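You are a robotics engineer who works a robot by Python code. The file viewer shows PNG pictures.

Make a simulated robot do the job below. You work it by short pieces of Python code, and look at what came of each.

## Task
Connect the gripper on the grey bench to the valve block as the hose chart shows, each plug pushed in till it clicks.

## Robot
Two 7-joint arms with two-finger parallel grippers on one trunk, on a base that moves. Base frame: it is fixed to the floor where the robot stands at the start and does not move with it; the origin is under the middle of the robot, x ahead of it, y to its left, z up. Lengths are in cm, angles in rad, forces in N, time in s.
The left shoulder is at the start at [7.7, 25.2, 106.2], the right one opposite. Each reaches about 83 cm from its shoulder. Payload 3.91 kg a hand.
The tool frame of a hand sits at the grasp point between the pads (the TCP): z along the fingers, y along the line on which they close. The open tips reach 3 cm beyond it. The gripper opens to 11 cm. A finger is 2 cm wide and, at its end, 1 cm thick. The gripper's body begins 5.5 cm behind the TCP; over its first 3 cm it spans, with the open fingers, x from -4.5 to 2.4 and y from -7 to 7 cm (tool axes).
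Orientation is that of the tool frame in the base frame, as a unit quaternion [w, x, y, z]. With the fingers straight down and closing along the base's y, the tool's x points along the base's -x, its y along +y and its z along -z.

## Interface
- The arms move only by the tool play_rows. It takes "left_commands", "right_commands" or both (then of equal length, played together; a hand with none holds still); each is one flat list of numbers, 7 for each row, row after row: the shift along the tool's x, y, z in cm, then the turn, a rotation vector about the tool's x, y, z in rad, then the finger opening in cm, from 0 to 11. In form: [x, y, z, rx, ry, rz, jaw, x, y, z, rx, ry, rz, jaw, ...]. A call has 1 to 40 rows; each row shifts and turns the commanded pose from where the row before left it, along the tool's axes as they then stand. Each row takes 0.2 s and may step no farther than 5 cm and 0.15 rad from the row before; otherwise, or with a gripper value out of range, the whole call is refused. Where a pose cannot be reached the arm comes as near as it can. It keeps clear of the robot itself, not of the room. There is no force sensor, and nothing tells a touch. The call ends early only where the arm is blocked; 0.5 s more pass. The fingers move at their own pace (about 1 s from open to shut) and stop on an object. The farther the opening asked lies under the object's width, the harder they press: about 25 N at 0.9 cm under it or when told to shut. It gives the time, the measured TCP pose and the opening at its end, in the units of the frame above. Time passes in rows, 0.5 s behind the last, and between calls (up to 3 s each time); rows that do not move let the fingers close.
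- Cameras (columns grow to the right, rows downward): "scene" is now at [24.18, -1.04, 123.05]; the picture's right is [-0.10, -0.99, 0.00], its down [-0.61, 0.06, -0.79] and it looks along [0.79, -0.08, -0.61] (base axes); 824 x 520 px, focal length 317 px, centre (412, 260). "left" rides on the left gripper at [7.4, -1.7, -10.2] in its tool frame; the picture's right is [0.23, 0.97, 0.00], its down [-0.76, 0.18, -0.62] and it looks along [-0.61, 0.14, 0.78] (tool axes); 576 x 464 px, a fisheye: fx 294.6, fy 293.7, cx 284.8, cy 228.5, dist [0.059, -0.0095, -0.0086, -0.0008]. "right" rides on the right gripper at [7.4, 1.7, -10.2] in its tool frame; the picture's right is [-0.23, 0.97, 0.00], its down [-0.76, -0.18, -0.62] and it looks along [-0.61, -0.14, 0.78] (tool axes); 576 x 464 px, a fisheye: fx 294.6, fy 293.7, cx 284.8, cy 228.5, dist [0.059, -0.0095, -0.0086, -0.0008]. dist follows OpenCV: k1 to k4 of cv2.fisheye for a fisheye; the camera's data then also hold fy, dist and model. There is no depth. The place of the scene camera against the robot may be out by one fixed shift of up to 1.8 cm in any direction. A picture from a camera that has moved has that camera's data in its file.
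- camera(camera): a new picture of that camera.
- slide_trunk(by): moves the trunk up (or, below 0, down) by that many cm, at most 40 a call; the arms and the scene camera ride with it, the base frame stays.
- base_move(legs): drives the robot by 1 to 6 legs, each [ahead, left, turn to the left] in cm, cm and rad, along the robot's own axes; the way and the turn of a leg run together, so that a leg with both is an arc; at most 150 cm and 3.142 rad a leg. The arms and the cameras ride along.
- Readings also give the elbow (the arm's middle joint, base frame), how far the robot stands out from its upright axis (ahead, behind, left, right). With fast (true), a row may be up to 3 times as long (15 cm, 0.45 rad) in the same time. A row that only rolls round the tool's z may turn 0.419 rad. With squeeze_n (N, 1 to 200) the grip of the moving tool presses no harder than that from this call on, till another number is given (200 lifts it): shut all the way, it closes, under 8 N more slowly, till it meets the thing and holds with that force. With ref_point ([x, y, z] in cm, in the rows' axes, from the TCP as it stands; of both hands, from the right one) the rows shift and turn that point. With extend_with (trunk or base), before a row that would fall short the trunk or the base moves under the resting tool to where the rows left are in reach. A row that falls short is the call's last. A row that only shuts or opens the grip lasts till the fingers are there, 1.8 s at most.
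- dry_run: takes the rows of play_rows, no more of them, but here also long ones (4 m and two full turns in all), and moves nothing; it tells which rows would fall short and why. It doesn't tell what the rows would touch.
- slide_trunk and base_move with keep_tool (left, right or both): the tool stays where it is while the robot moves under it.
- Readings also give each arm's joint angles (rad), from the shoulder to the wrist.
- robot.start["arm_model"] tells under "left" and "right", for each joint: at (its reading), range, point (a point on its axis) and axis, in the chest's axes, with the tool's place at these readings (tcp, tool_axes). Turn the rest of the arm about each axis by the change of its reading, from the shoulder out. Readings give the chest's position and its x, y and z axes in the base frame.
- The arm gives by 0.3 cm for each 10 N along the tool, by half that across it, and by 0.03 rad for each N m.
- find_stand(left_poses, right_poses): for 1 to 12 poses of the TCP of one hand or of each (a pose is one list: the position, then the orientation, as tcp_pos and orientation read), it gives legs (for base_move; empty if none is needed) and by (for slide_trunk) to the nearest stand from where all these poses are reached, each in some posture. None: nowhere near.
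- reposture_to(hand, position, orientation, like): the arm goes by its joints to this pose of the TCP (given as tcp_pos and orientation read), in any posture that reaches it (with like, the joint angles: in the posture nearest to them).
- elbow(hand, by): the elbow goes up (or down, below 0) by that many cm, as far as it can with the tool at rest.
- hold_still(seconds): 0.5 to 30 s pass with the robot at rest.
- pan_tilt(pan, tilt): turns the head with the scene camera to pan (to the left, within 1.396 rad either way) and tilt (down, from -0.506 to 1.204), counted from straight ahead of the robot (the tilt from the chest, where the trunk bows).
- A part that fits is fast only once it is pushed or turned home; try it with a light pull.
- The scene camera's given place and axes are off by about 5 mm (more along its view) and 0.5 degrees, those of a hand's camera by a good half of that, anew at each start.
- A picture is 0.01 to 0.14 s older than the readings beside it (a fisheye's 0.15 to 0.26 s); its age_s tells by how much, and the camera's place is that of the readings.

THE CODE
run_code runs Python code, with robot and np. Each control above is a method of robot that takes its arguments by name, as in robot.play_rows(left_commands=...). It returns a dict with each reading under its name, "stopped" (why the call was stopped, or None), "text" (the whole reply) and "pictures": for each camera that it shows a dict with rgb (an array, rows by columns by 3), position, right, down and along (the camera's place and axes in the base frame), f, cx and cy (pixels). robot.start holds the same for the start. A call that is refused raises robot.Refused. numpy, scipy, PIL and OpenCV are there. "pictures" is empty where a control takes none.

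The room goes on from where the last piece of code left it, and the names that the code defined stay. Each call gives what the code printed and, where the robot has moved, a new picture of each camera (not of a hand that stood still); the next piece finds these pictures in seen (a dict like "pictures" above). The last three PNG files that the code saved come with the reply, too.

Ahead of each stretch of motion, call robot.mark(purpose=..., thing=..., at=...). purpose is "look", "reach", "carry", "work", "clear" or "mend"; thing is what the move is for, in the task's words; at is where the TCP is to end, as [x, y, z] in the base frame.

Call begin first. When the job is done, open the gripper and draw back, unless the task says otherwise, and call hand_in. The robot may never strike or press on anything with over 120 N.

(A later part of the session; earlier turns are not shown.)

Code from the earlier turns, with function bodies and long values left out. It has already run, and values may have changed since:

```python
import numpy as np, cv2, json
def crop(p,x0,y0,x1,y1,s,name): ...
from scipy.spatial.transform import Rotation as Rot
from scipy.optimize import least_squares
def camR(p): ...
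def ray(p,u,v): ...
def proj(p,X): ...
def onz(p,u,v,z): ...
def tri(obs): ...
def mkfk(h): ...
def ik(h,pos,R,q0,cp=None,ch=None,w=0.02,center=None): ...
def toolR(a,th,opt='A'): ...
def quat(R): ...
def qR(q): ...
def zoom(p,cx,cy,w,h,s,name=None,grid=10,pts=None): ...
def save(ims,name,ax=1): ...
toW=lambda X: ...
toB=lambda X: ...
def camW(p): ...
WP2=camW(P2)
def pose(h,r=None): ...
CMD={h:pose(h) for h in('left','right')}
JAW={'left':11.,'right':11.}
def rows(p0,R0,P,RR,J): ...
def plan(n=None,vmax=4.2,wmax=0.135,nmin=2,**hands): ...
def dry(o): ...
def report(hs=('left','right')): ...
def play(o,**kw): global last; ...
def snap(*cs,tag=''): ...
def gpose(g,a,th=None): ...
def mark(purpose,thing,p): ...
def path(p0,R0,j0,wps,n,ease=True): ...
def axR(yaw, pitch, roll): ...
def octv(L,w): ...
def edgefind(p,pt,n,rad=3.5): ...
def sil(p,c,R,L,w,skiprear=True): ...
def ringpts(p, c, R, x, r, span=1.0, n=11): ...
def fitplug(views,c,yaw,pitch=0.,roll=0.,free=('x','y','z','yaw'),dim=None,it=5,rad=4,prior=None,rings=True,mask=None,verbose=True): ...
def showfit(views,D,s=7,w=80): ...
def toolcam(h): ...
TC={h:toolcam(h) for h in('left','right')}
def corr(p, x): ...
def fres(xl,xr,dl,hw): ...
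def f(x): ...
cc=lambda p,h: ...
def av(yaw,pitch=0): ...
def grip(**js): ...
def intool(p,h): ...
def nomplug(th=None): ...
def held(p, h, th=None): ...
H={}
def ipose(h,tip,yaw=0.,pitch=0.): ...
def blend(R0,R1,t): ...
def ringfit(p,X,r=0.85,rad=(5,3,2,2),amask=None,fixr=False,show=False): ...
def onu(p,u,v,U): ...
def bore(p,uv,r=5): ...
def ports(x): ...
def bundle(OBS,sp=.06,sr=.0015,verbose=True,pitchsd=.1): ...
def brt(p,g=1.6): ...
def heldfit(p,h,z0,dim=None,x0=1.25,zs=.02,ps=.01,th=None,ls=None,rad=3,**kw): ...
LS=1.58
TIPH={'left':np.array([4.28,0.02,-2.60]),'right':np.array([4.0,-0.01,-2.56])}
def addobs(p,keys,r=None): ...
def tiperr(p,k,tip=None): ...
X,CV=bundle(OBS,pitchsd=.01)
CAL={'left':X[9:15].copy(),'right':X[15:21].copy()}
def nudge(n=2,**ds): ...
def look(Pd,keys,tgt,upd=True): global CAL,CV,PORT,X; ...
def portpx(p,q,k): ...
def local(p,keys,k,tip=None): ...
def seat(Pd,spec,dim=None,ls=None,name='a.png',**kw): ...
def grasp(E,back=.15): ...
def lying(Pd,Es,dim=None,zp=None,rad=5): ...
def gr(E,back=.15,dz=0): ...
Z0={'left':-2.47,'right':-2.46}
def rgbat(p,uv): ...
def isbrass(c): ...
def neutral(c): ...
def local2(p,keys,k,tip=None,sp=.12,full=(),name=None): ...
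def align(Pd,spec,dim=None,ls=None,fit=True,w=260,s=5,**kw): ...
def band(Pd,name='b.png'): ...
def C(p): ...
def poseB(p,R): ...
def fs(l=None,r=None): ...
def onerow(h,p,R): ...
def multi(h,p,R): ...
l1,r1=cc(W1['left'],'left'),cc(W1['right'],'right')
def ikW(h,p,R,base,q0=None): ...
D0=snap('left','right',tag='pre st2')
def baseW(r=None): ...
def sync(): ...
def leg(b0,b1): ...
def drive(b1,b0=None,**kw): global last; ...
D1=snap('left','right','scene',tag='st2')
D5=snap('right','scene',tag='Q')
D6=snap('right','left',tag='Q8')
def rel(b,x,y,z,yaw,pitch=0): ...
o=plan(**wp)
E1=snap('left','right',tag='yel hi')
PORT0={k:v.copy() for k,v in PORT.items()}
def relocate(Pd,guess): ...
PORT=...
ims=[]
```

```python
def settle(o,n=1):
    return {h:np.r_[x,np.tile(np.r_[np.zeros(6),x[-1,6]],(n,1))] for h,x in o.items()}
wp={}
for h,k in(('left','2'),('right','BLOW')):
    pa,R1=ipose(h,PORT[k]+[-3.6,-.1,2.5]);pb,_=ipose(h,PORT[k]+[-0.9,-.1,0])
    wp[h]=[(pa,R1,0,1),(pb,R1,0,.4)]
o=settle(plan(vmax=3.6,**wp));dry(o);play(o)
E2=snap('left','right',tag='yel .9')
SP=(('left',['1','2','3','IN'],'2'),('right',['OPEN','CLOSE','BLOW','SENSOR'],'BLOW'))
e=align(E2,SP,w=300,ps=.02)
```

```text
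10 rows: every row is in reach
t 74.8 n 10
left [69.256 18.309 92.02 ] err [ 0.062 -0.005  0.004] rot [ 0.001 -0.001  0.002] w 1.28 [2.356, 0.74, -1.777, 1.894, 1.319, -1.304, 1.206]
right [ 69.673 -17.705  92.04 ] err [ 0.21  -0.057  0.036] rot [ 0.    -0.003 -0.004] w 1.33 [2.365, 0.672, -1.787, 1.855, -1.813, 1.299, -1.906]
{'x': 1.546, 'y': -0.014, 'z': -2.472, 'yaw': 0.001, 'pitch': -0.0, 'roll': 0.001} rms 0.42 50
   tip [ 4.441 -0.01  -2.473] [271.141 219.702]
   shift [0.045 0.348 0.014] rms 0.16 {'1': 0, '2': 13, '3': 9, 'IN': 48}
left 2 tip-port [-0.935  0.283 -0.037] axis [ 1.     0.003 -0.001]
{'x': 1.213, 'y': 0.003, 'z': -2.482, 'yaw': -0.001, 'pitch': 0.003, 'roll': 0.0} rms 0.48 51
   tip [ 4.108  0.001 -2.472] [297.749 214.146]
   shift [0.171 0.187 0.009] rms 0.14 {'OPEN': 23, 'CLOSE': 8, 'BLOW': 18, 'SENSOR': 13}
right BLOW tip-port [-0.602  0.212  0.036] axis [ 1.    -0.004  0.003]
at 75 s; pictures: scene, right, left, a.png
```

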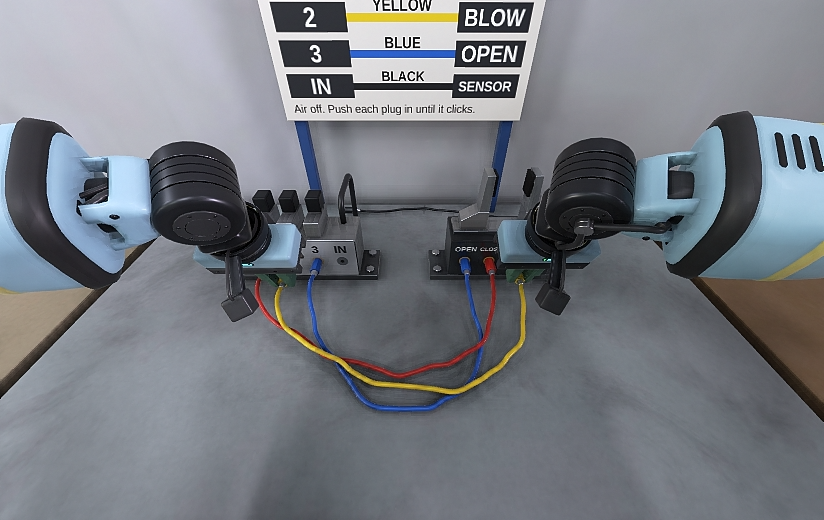

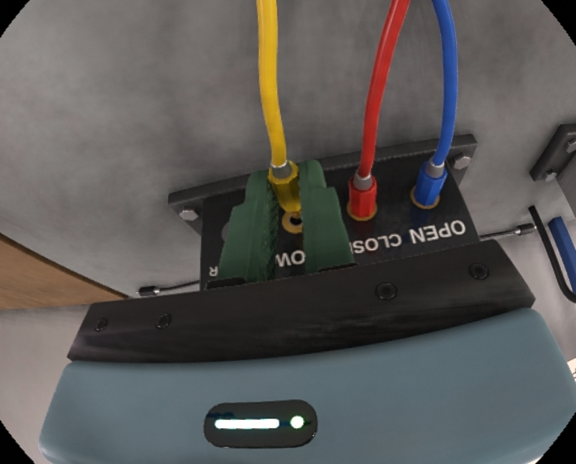

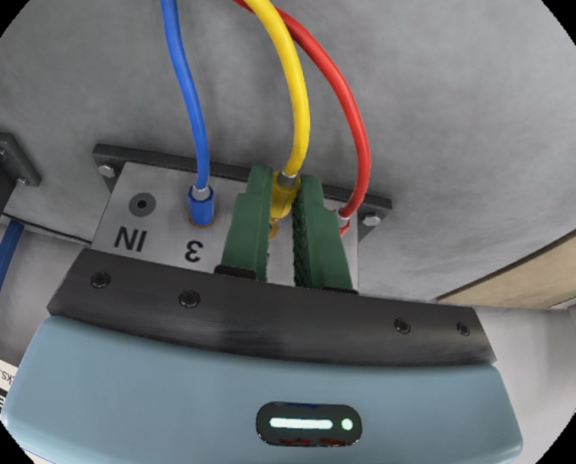

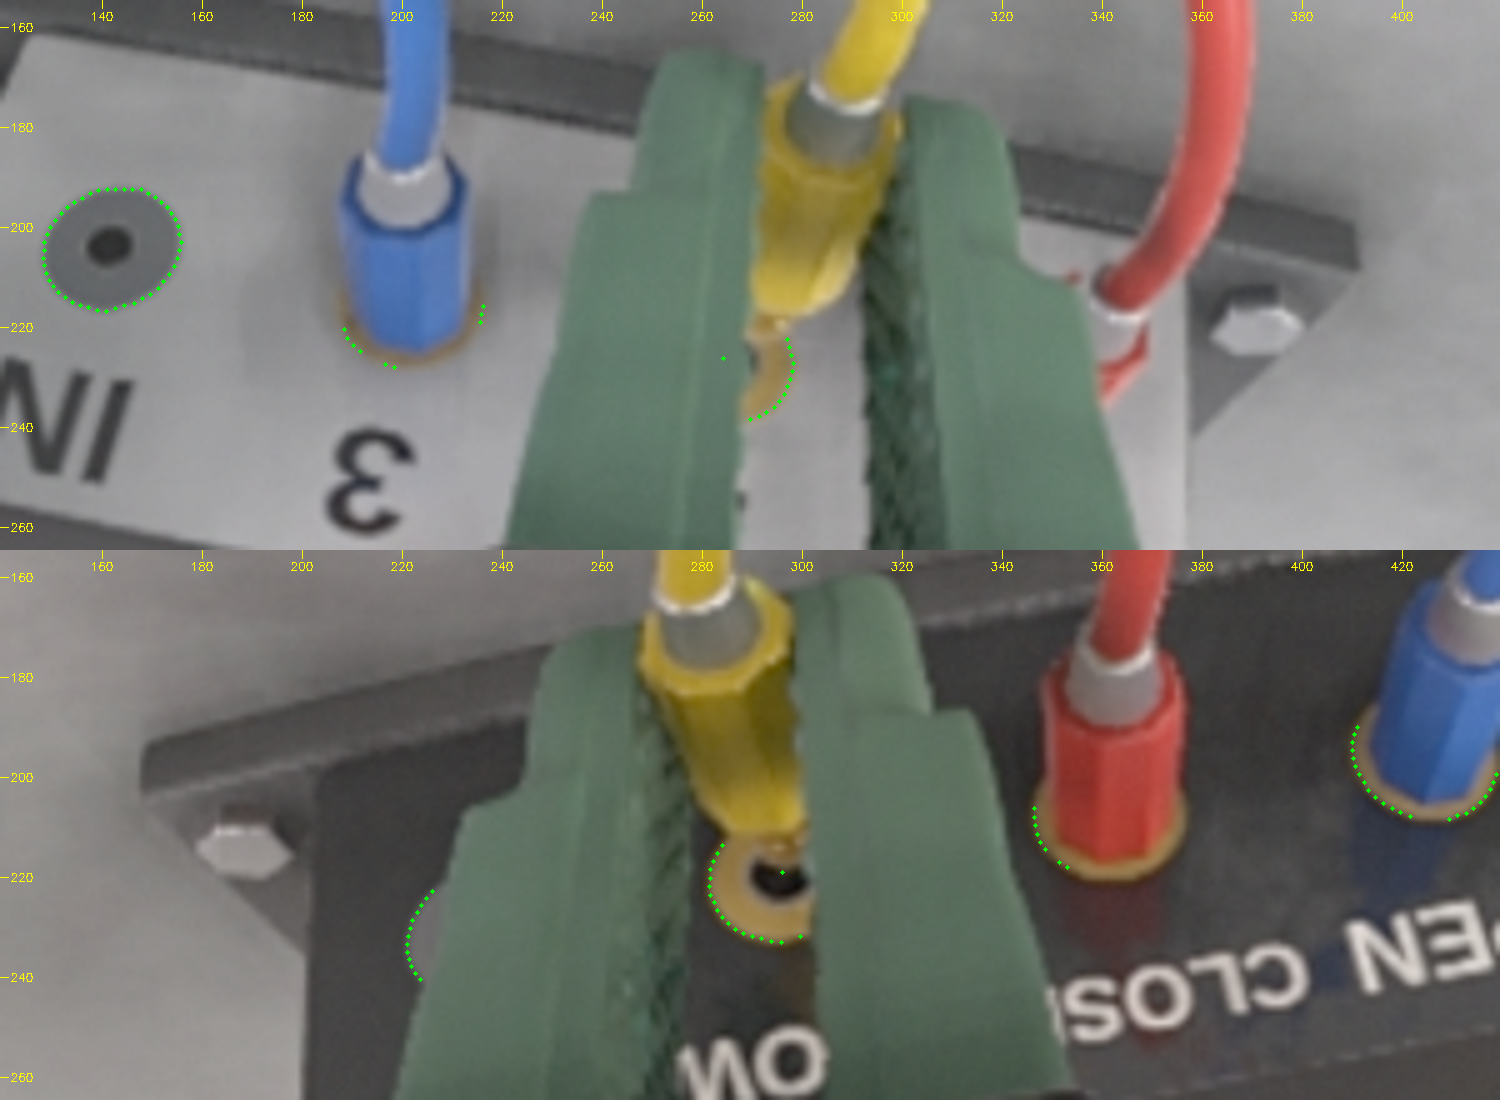

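```python
def nudge(n=2,hold=1,**ds):
    o=plan(n=n,**{h:[(CMD[h][0]+np.asarray(d,float),CMD[h][1],JAW[h],1)] for h,d in ds.items()});return play(settle(o,hold) if hold else o)
mark("work","yellow plugs into port 2 and BLOW",ipose('left',PORT['2']+[LS,0,0])[0])
nudge(**{h:np.array([-.25,0,0])-e[h] for h in e})
E3=snap('left','right',tag='yel .25')
e=align(E3,SP,w=110,s=7,ps=.02)
```

```text
t 75.6 n 3
left [69.636 18.141 92.11 ] err [-0.242  0.109  0.057] rot [-0.001 -0.001  0.002] w 1.28 [2.353, 0.724, -1.773, 1.866, 1.325, -1.302, 1.192]
right [ 69.975 -18.043  92.06 ] err [ 0.159 -0.182  0.092] rot [-0.002 -0.003 -0.004] w 1.33 [2.363, 0.677, -1.789, 1.847, -1.815, 1.293, -1.92]
{'x': 1.534, 'y': -0.011, 'z': -2.472, 'yaw': 0.001, 'pitch': 0.003, 'roll': 0.001} rms 0.38 50
   tip [ 4.429 -0.008 -2.462] [271.19  219.764]
   shift [-0.077  0.338 -0.063] rms 0.14 {'1': 3, '2': 15, '3': 7, 'IN': 48}
left 2 tip-port [-0.351  0.037  0.095] axis [1.    0.004 0.002]
{'x': 1.212, 'y': -0.001, 'z': -2.481, 'yaw': -0.0, 'pitch': 0.004, 'roll': 0.001} rms 0.5 51
   tip [ 4.107 -0.002 -2.469] [297.707 214.199]
   shift [0.04  0.322 0.066] rms 0.13 {'OPEN': 25, 'CLOSE': 11, 'BLOW': 14, 'SENSOR': 5}
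right BLOW tip-port [-0.35  -0.145  0.022] axis [ 1.    -0.005  0.005]
at 76 s; pictures: scene, right, left, a.png
```

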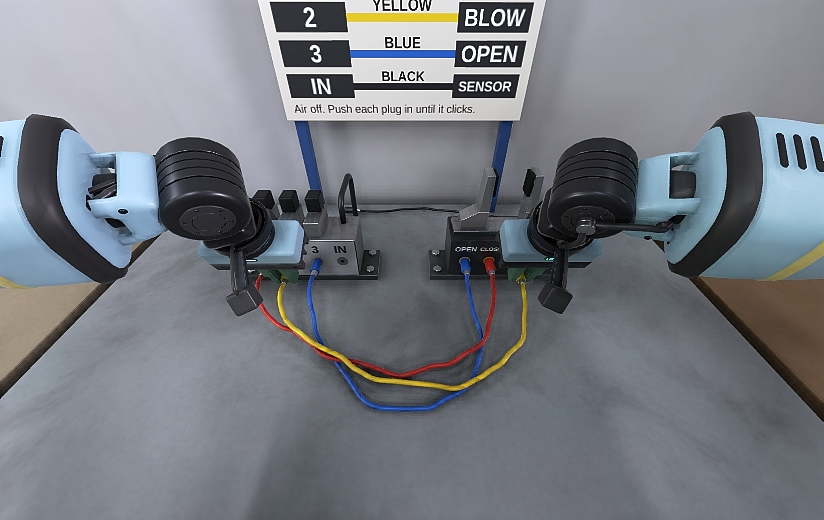

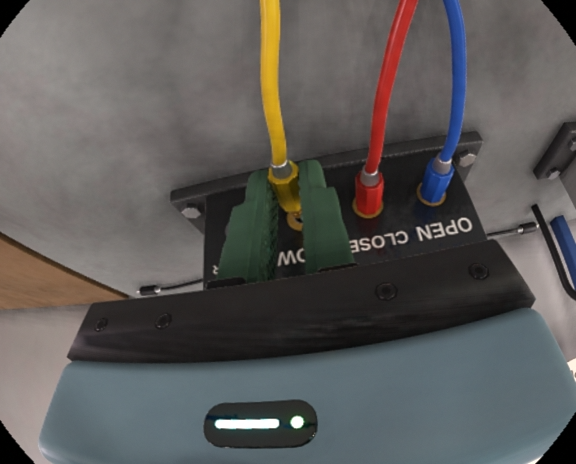

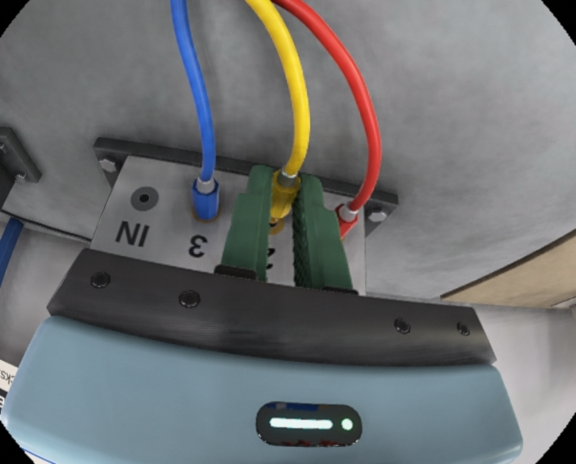

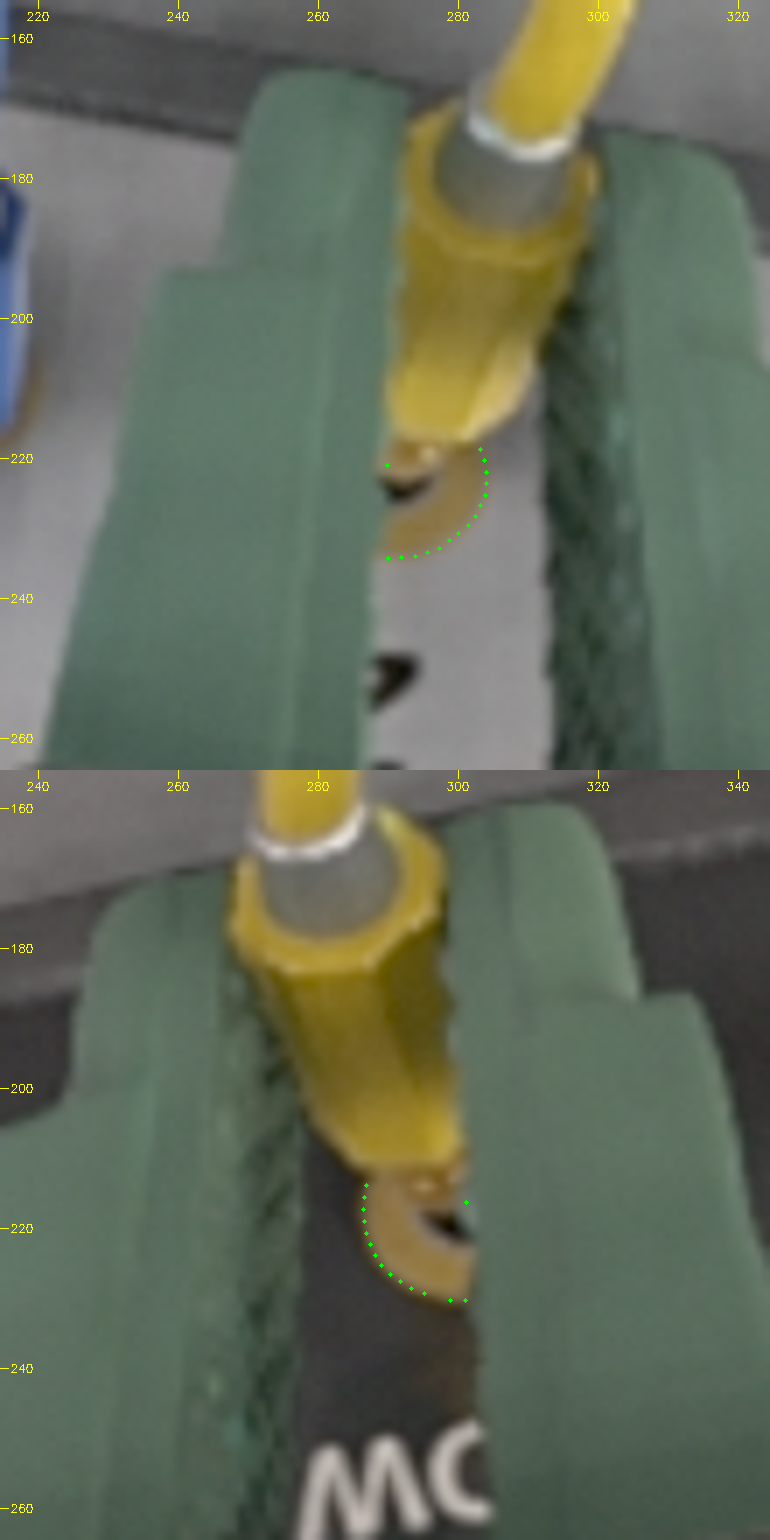

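```python
def enter(corr_,d=0.9):
    return play(settle(plan(n=4,**{h:[(CMD[h][0]+[0.15,*c],CMD[h][1],0,1),(CMD[h][0]+[d,*c],CMD[h][1],0,2)] for h,c in corr_.items()})))
enter({'left':(-.03,-.06),'right':(.11,-.02)},d=.95)
E4=snap('left','right',tag='yel +.6')
e=align(E4,SP,w=110,s=7,ps=.02)
```

```text
t 76.9 n 5
left [70.607 17.927 91.96 ] err [-0.221 -0.075 -0.033] rot [0.004 0.004 0.003] w 1.28 [2.344, 0.705, -1.77, 1.822, 1.33, -1.3, 1.168]
right [ 70.72  -17.996  92.   ] err [-0.045 -0.246  0.052] rot [-0.002 -0.003 -0.004] w 1.31 [2.356, 0.663, -1.785, 1.812, -1.81, 1.288, -1.939]
{'x': 1.535, 'y': -0.014, 'z': -2.472, 'yaw': 0.002, 'pitch': 0.002, 'roll': 0.001} rms 0.39 50
   tip [ 4.43  -0.01  -2.468] [271.173 219.688]
   shift [-0.148  0.38   0.057] rms 0.18 {'1': 5, '2': 15, '3': 5, 'IN': 48}
left 2 tip-port [ 0.572 -0.036  0.026] axis [ 1.     0.003 -0.002]
{'x': 1.209, 'y': 0.004, 'z': -2.482, 'yaw': -0.001, 'pitch': 0.004, 'roll': -0.0} rms 0.42 51
   tip [ 4.104  0.002 -2.469] [297.761 214.159]
   shift [-0.018  0.224 -0.   ] rms 0.14 {'OPEN': 24, 'CLOSE': 13, 'BLOW': 16, 'SENSOR': 20}
right BLOW tip-port [ 0.385 -0.017  0.055] axis [ 1.    -0.005  0.004]
at 77 s; pictures: scene, right, left, a.png
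```

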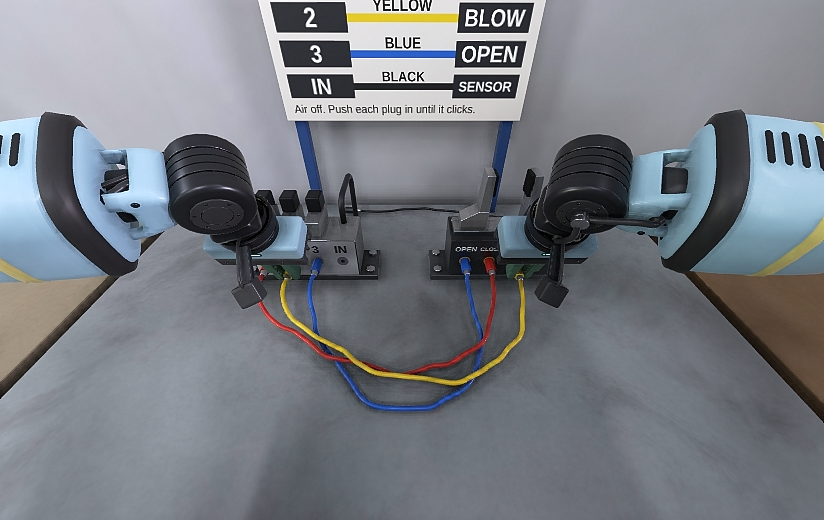

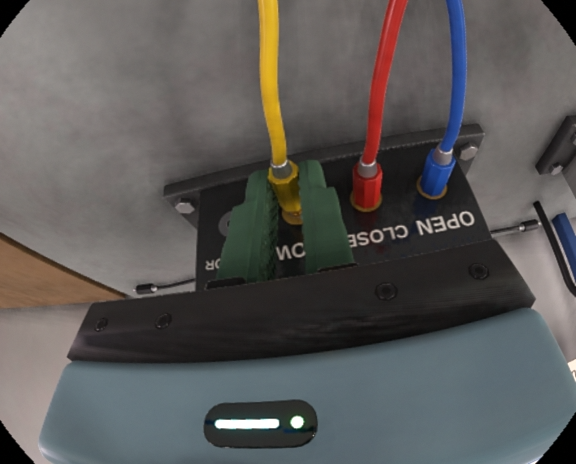

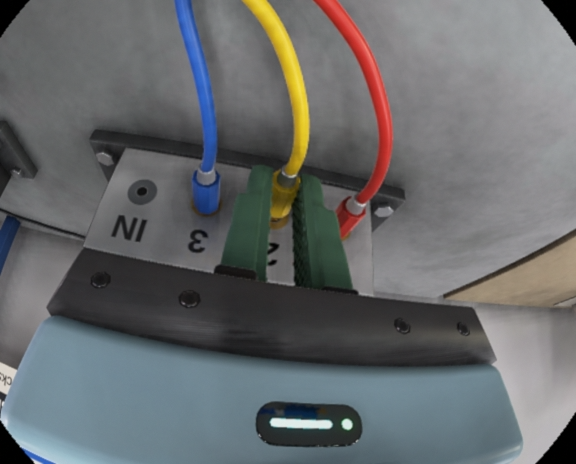

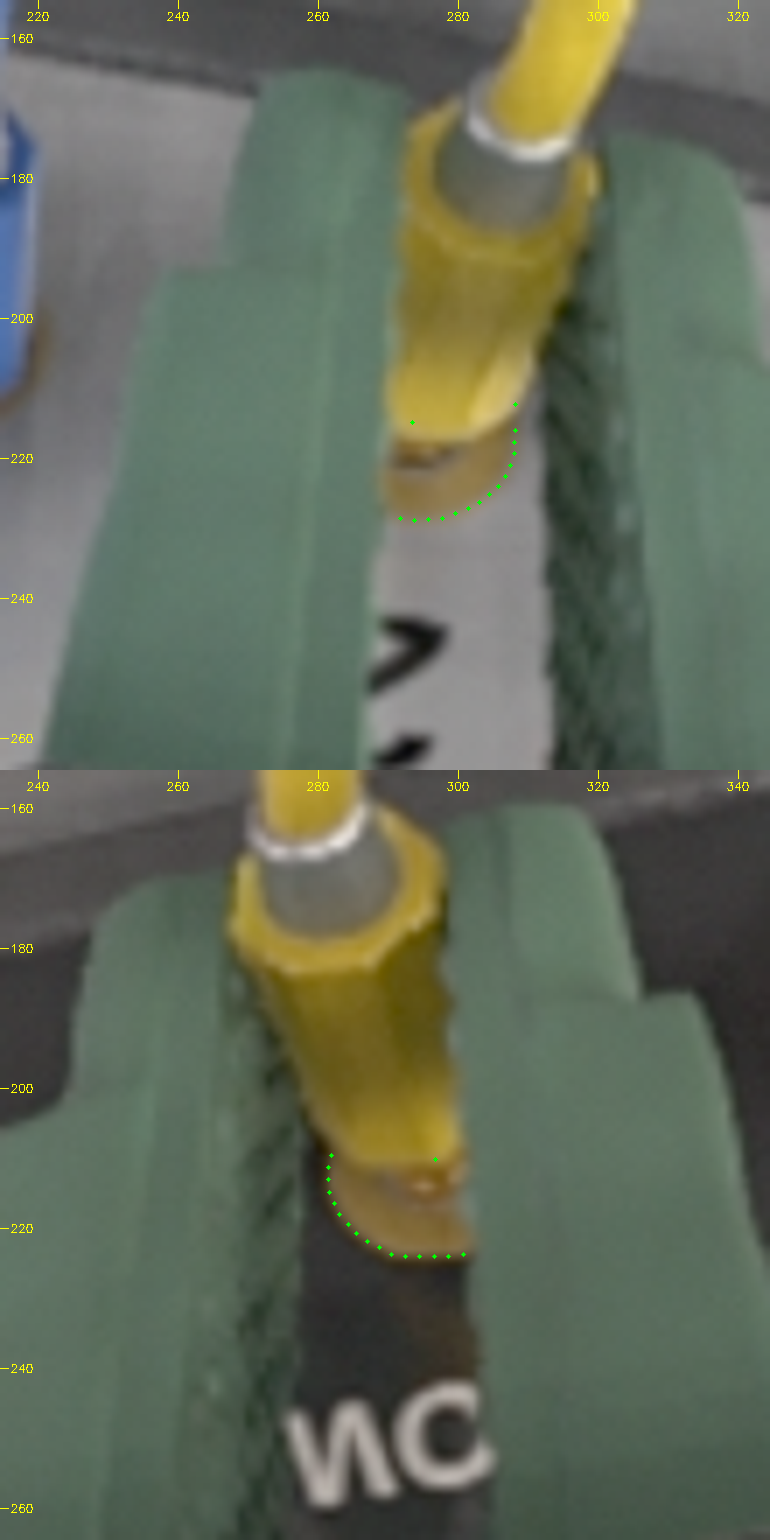

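```python
nudge(n=6,left=[1.72,0,0],right=[1.85,0,0])
E5=snap('left','right',tag='yel in')
SPi=(('left',['3','IN','1'],'2'),('right',['OPEN','CLOSE','SENSOR'],'BLOW'))
e=align(E5,SPi,w=90,s=7,fit=False)
band(E5,'a.png')
```

```text
t 78.4 n 7
left [71.68  18.069 92.03 ] err [-0.868  0.067  0.037] rot [ 0.006  0.02  -0.002] w 1.28 [2.334, 0.681, -1.759, 1.754, 1.356, -1.299, 1.114]
right [ 72.021 -17.869  92.01 ] err [-0.595 -0.119  0.062] rot [-0.002  0.009 -0.002] w 1.31 [2.344, 0.634, -1.78, 1.737, -1.789, 1.286, -1.99]
   shift [-0.06   0.281 -0.067] rms 0.32 {'3': 7, 'IN': 48, '1': 8}
left 2 tip-port [ 1.593 -0.023  0.008] axis [ 1.    -0.002 -0.02 ]
   shift [0.005 0.228 0.031] rms 0.12 {'OPEN': 24, 'CLOSE': 7, 'SENSOR': 34}
right BLOW tip-port [ 1.582  0.006 -0.017] axis [ 1.    -0.003 -0.01 ]
at 78 s; pictures: scene, right, left, a.png
```

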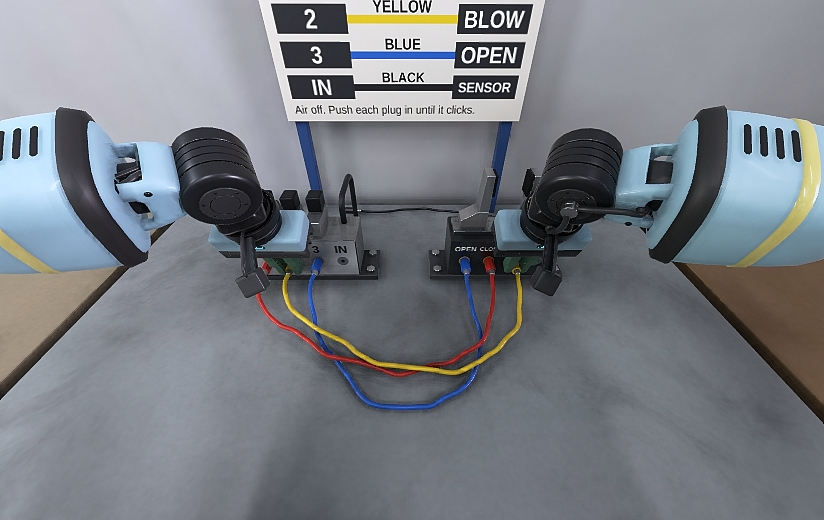

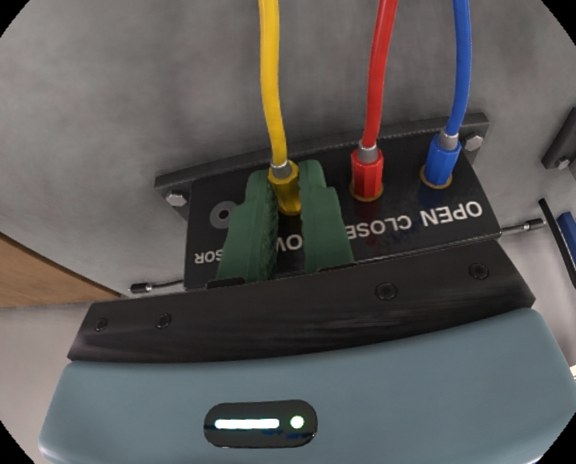

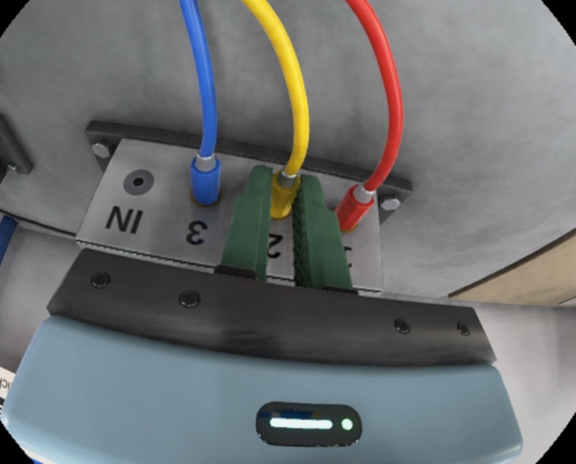

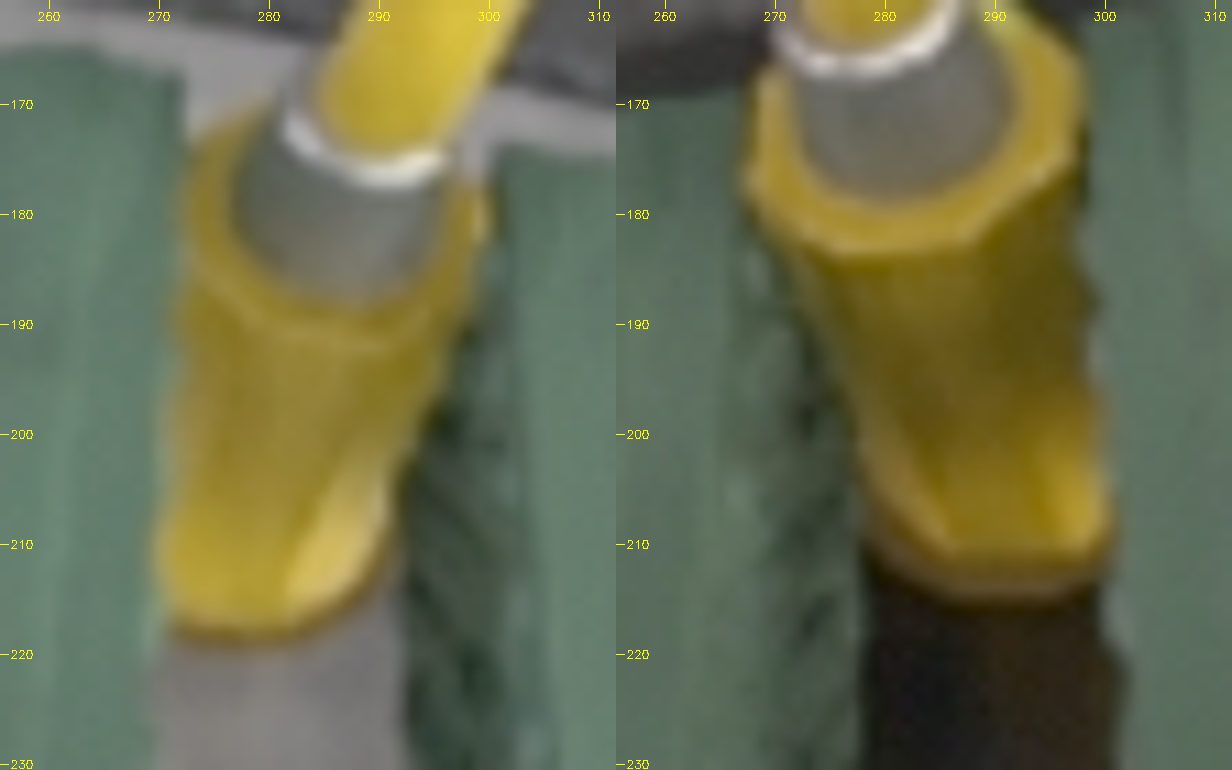

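```python
mark("work","light pull on the yellow plugs",CMD['left'][0]-[1.0,0,0])
nudge(n=3,left=[-1.05,0,0],right=[-0.98,0,0])
E6=snap('left','right',tag='yel pull')
e=align(E6,SPi,w=90,s=7,fit=False)
band(E6,'a.png')
# black lead, from the last views
for P_,uv in((E6['right'],None),):
    save([zoom(brt(P_),150,288,60,40,12),zoom(brt(P_),535,228,60,40,12)],'b.png')
```

```text
t 79.3 n 4
left [71.719 17.975 92.02 ] err [ 0.221 -0.027  0.027] rot [ 0.003 -0.001  0.001] w 1.28 [2.334, 0.695, -1.758, 1.789, 1.328, -1.297, 1.145]
right [ 71.987 -17.906  91.96 ] err [ 0.352 -0.156  0.012] rot [ 0.002 -0.003 -0.001] w 1.31 [2.346, 0.649, -1.778, 1.768, -1.808, 1.279, -1.972]
   shift [-0.064  0.326 -0.061] rms 0.25 {'3': 7, 'IN': 48, '1': 7}
left 2 tip-port [ 1.571 -0.012  0.033] axis [ 1.     0.003 -0.   ]
   shift [-0.572  0.162  0.315] rms 0.89 {'OPEN': 26, 'CLOSE': 6, 'SENSOR': 16}
right BLOW tip-port [ 0.965 -0.27   0.354] axis [ 1.    -0.004  0.004]
at 79 s; pictures: scene, a.png, b.png
```

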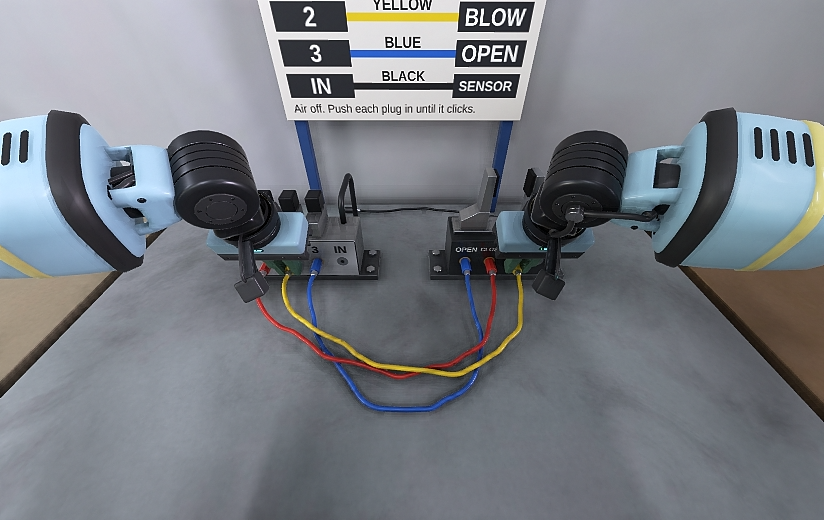

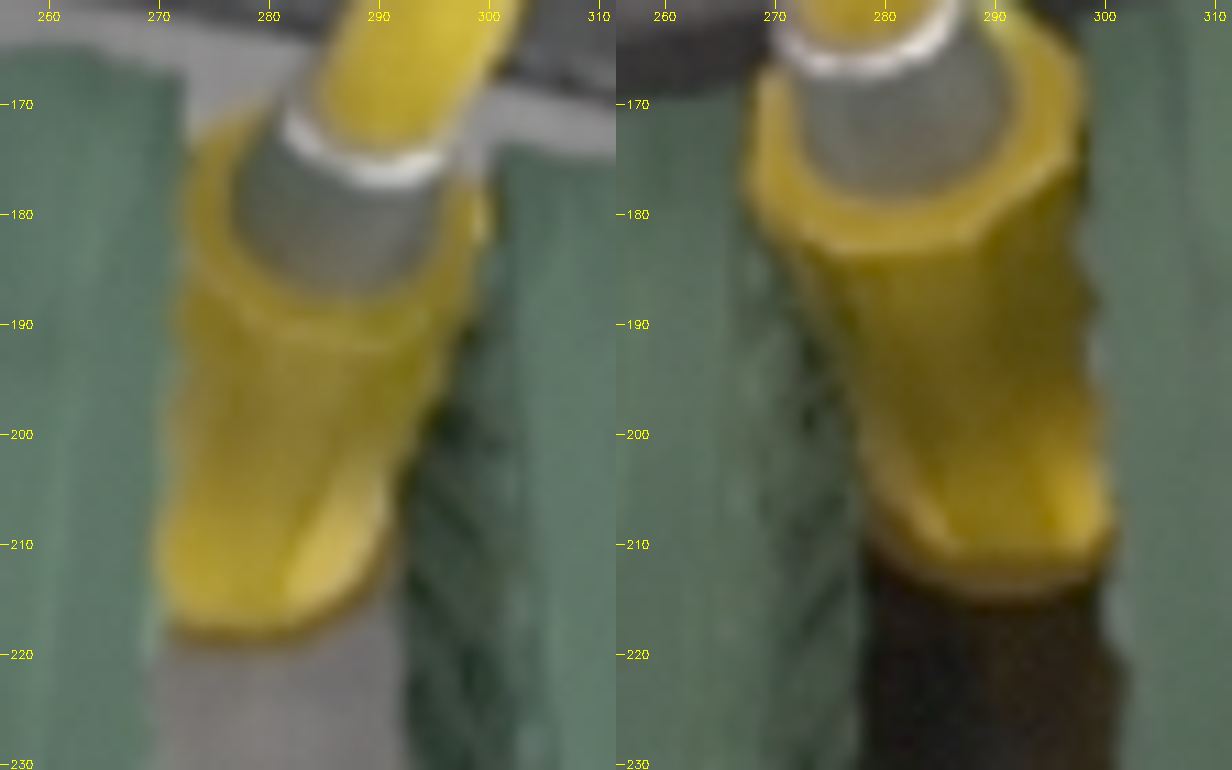

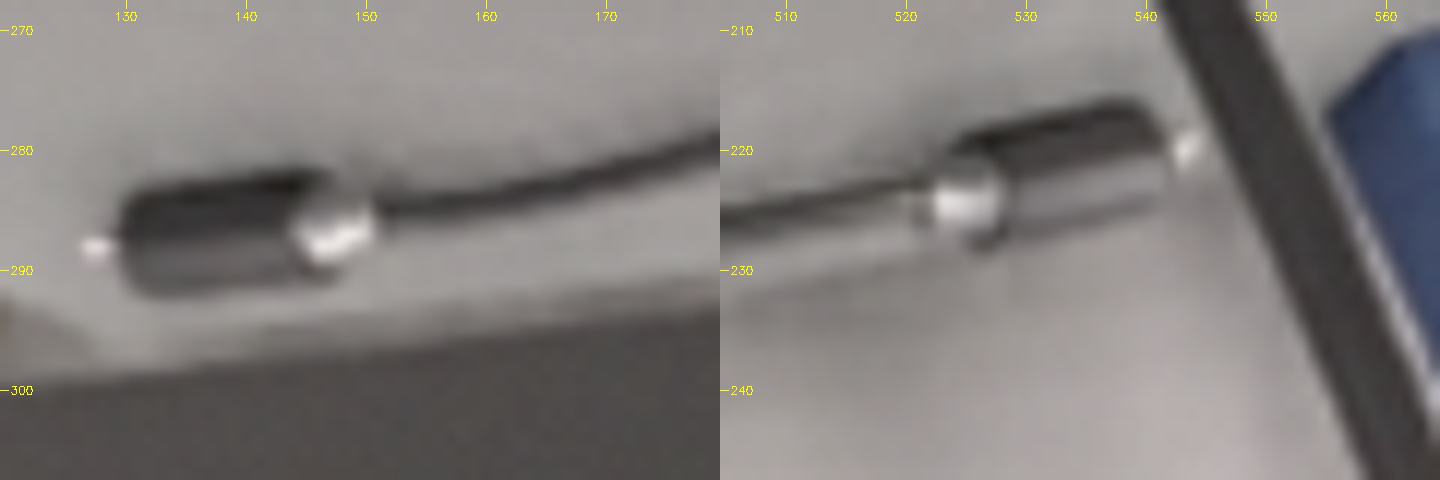

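```python
save([zoom(brt(WP2),430,170,300,120,5,grid=20)],'a.png')
save([zoom(brt(D5['right']),60,330,100,100,7,grid=20),zoom(brt(D6['right']),50,345,100,100,7,grid=20)],'b.png')
zoom(brt(D0['right']),160,270,320,100,4,'c.png',grid=20)
```

```text
at 79 s; pictures: a.png, b.png, c.png
```

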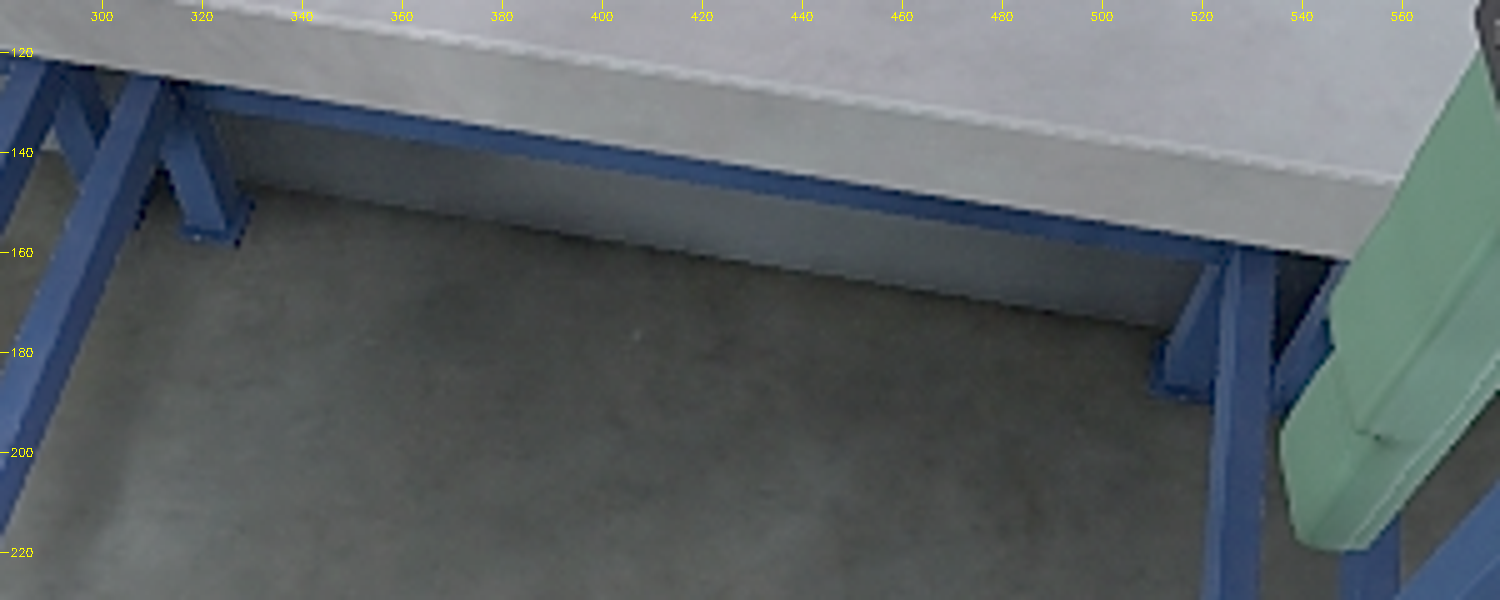

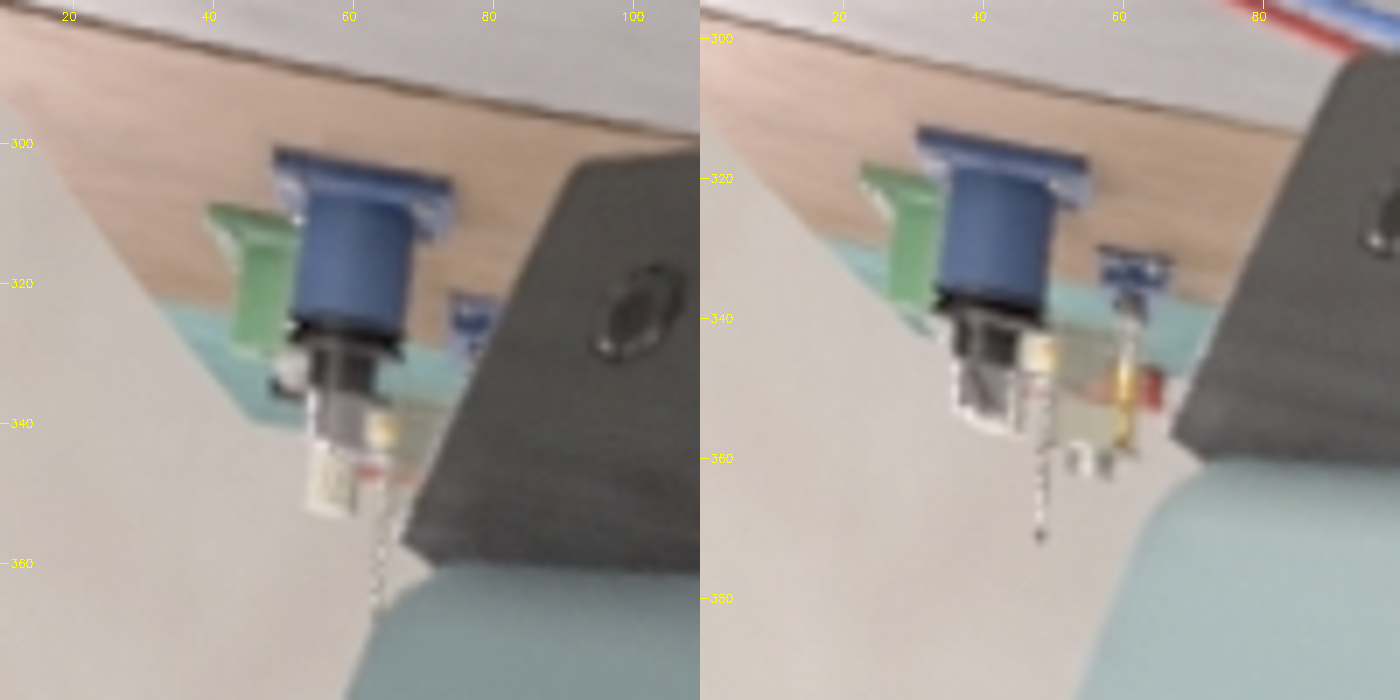

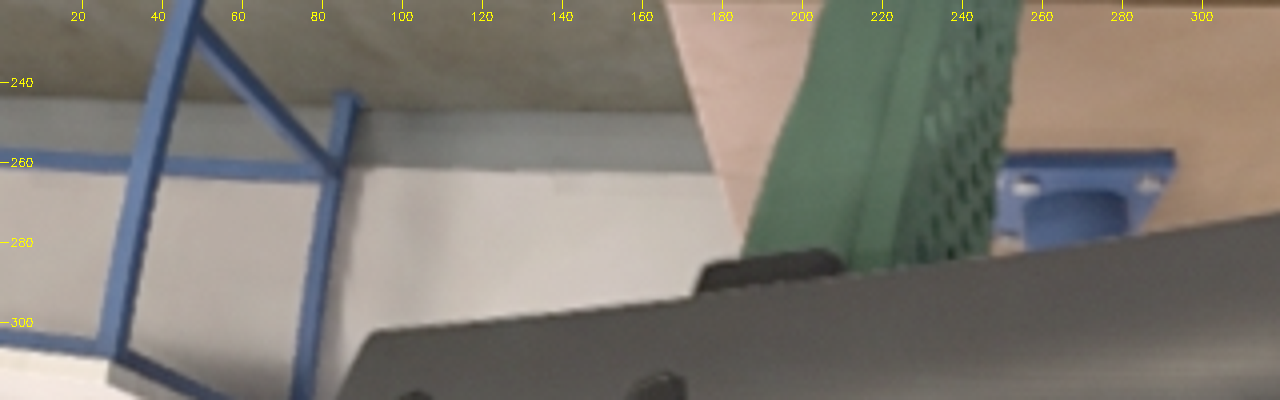

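```python
print('wall',onz(WP2,340,148,0),onz(WP2,500,173,0),'rear feet',onz(WP2,327,158.5,0),onz(WP2,330,150,0),onz(WP2,510,187,0),onz(WP2,511,178,0),'front feet',onz(WP2,290,262,0),onz(WP2,500,302,0))
d0,d5,d6=[cc(x['right'],'right') for x in(D0,D5,D6)]
print('holder base',onz(d0,293,257,85),onz(d0,249,257,85),onz(d5,49,300.5,85),onz(d5,74,305,85))
def onv(p,u,v,V):
    d=ray(p,u,v);return p['position']+d*(V-p['position'][1])/d[1]
print('holder top',onv(d5,56.5,353,-72),onv(d6,41,356,-72),'thin',tri([(d5,63.5,366),(d6,48,371)]),onv(d6,48,371,-72),onv(d6,48,371,-100))
print('small blue',onz(d6,57,330,85),onz(d6,67,331.5,85), onz(r1,62,366,85),onz(r1,44,348,85))
d1=cc(D1['left'],'left')
print('back edge',onz(d1,132,10,85),onz(d1,146,97,85))
```

```text
wall [99.402 39.956  0.   ] [ 99.558 -36.407   0.   ] rear feet [92.131 44.18   0.   ] [97.301 44.29   0.   ] [ 92.665 -41.511   0.   ] [ 97.722 -41.583   0.   ] front feet [38.546 43.227  0.   ] [ 38.394 -41.788   0.   ]
holder base [ 58.832 -66.175  85.   ] [ 49.831 -66.04   85.   ] [ 50.075 -67.469  85.   ] [ 58.782 -67.291  85.   ]
holder top [ 54.371 -72.    101.314] [ 54.961 -72.     98.455] thin (array([  53.677, -165.328,  104.09 ]), [array([-0.099, -0.059]), array([0.096, 0.06 ])]) [ 57.813 -72.    103.252] [  56.553 -100.     103.495]
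small blue [  59.081 -101.579   85.   ] [  63.714 -101.024   85.   ] [  84.432 -100.126   85.   ] [ 73.775 -97.066  85.   ]
back edge [99.451 40.131 85.   ] [99.271 49.526 85.   ]
at 79 s; pictures: none, as the robot has not moved
```

```python
c=corr(TC['right'],CAL['right'])
for uv in[(92,302),(497,239),(535,300),(67,356),(40,440),(575,385)]:
    d=ray(c,*uv);print(uv,c['position']+d*(2.4-c['position'][0])/d[0])
q=CV[id(E5['right'])]
for P_ in(E1['right'],E2['right'],E5['right']):
    print(proj(cc(P_,'right'),[93.9,-43.4,85.7]))
q=cc(E6['right'],'right');print([onz(q,*x,85.7) for x in[(146.5,286),(131,288),(126,288.3),(152,285)]])
print([onz(q,*x,85.7) for x in[(521,224.5),(526.5,224),(540,221),(545,220)]])
save([zoom(brt(E1['right']),190,203,60,40,12),zoom(brt(E1['right']),465,155,60,40,12)],'a.png')
```

```text
(92, 302) [ 2.4   -5.327 -5.642]
(497, 239) [ 2.4    5.481 -5.684]
(535, 300) [ 2.4    5.412 -7.5  ]
(67, 356) [ 2.4   -5.305 -7.477]
(40, 440) [ 2.4   -5.151 -9.829]
(575, 385) [ 2.4    5.334 -9.386]
[183.003 203.878]
[146.751 291.118]
[138.605 288.433]
[array([ 93.966, -42.105,  85.7  ]), array([ 93.944, -44.933,  85.7  ]), array([ 93.803, -45.777,  85.7  ]), array([ 93.868, -41.07 ,  85.7  ])]
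[array([96.346, 10.398, 85.7  ]), array([96.681, 11.62 , 85.7  ]), array([96.82 , 14.355, 85.7  ]), array([96.929, 15.46 , 85.7  ])]
at 79 s; pictures: a.png
```

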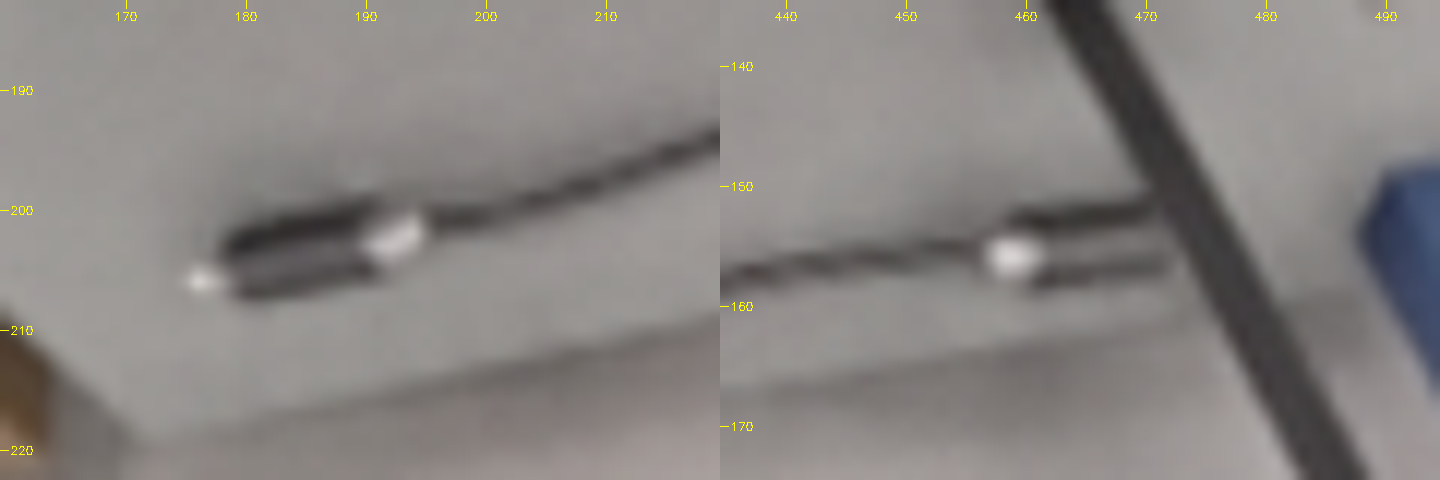

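```python
b=baseW();print(b)
pr=gpose((79,-39,100),av(-np.pi/2));pm=gpose((66,-27,100),av(-.75))
pl=gpose((12+45,24,103),av(1.15))
wp={'left':[(CMD['left'][0]+[-1.5,0,4.2],CMD['left'][1],2.9,.28),(*pl,3.6,1)],'right':[(CMD['right'][0]+[-1.5,0,4.2],CMD['right'][1],2.9,.28),(*pm,3.5,.5),(*pr,4.2,.5)]}
JAW['left']=JAW['right']=2.7
o=plan(**wp);dry(o)
for x in(pr,):print(ikW('right',*x,b))
print(ikW('right',*gpose((93.1,-43.3,85.6),av(-np.pi/2)),(23.5,-5,0)))
```

```text
[12.084 -0.719  0.003]
20 rows: every row is in reach
(np.float64(0.0), array([ 2.48,  0.46, -1.88,  0.85, -1.65,  1.8 , -1.28]), 'elbow', array([ 49., -38., 116.]), 'wrist', array([ 79., -30., 120.]))
(np.float64(0.0), array([ 2.23,  0.4 , -1.91,  0.72, -1.69,  1.57, -1.26]), 'elbow', array([ 63., -40., 108.]), 'wrist', array([ 93., -34., 106.]))
at 79 s; pictures: scene
```

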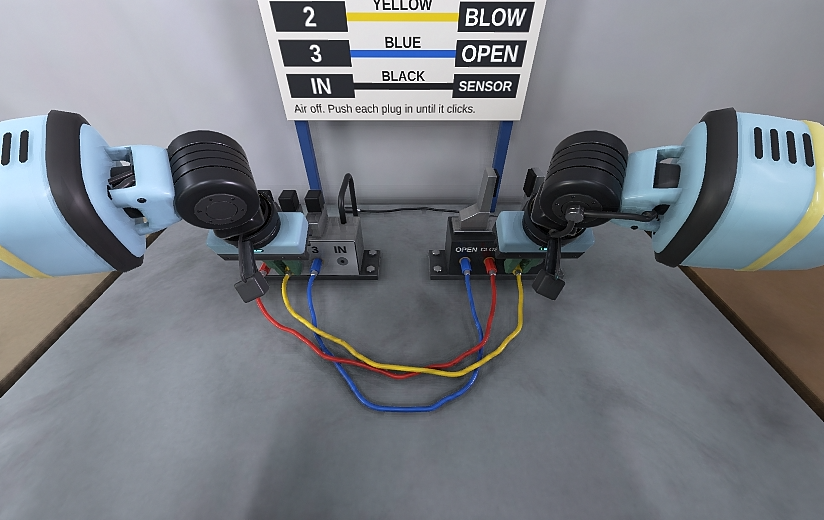

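```python
JAW['left']=JAW['right']=0
mark("clear","yellow plugs",CMD['right'][0]+[-1.5,0,4.2])
grip(left=2.7,right=2.7)
mark("reach","black sensor lead, right plug",(93.1,-42,88.2))
play(plan(**wp))
```

```text
t 80.6 n 1
left [71.438 17.848 92.02 ] err [-0.06  -0.154  0.027] rot [ 0.003 -0.001  0.001] w 2.69 [2.335, 0.695, -1.758, 1.794, 1.328, -1.299, 1.15]
right [ 71.618 -18.     91.96 ] err [-0.017 -0.25   0.012] rot [ 0.001  0.005 -0.001] w 2.72 [2.346, 0.649, -1.777, 1.768, -1.798, 1.285, -1.974]
t 85.3 n 20
left [ 56.44  22.9  105.57] err [-0.094 -0.058  0.013] rot [ 0.001  0.004 -0.003] w 3.58 [2.721, 0.731, -1.726, 2.044, 1.785, -1.909, 2.381]
right [ 78.843 -37.799 102.44 ] err [-0.157  0.059 -0.117] rot [0.002 0.005 0.001] w 4.1 [2.471, 0.447, -1.873, 0.824, -1.649, 1.803, -1.295]
at 85 s; pictures: scene, right, left
```

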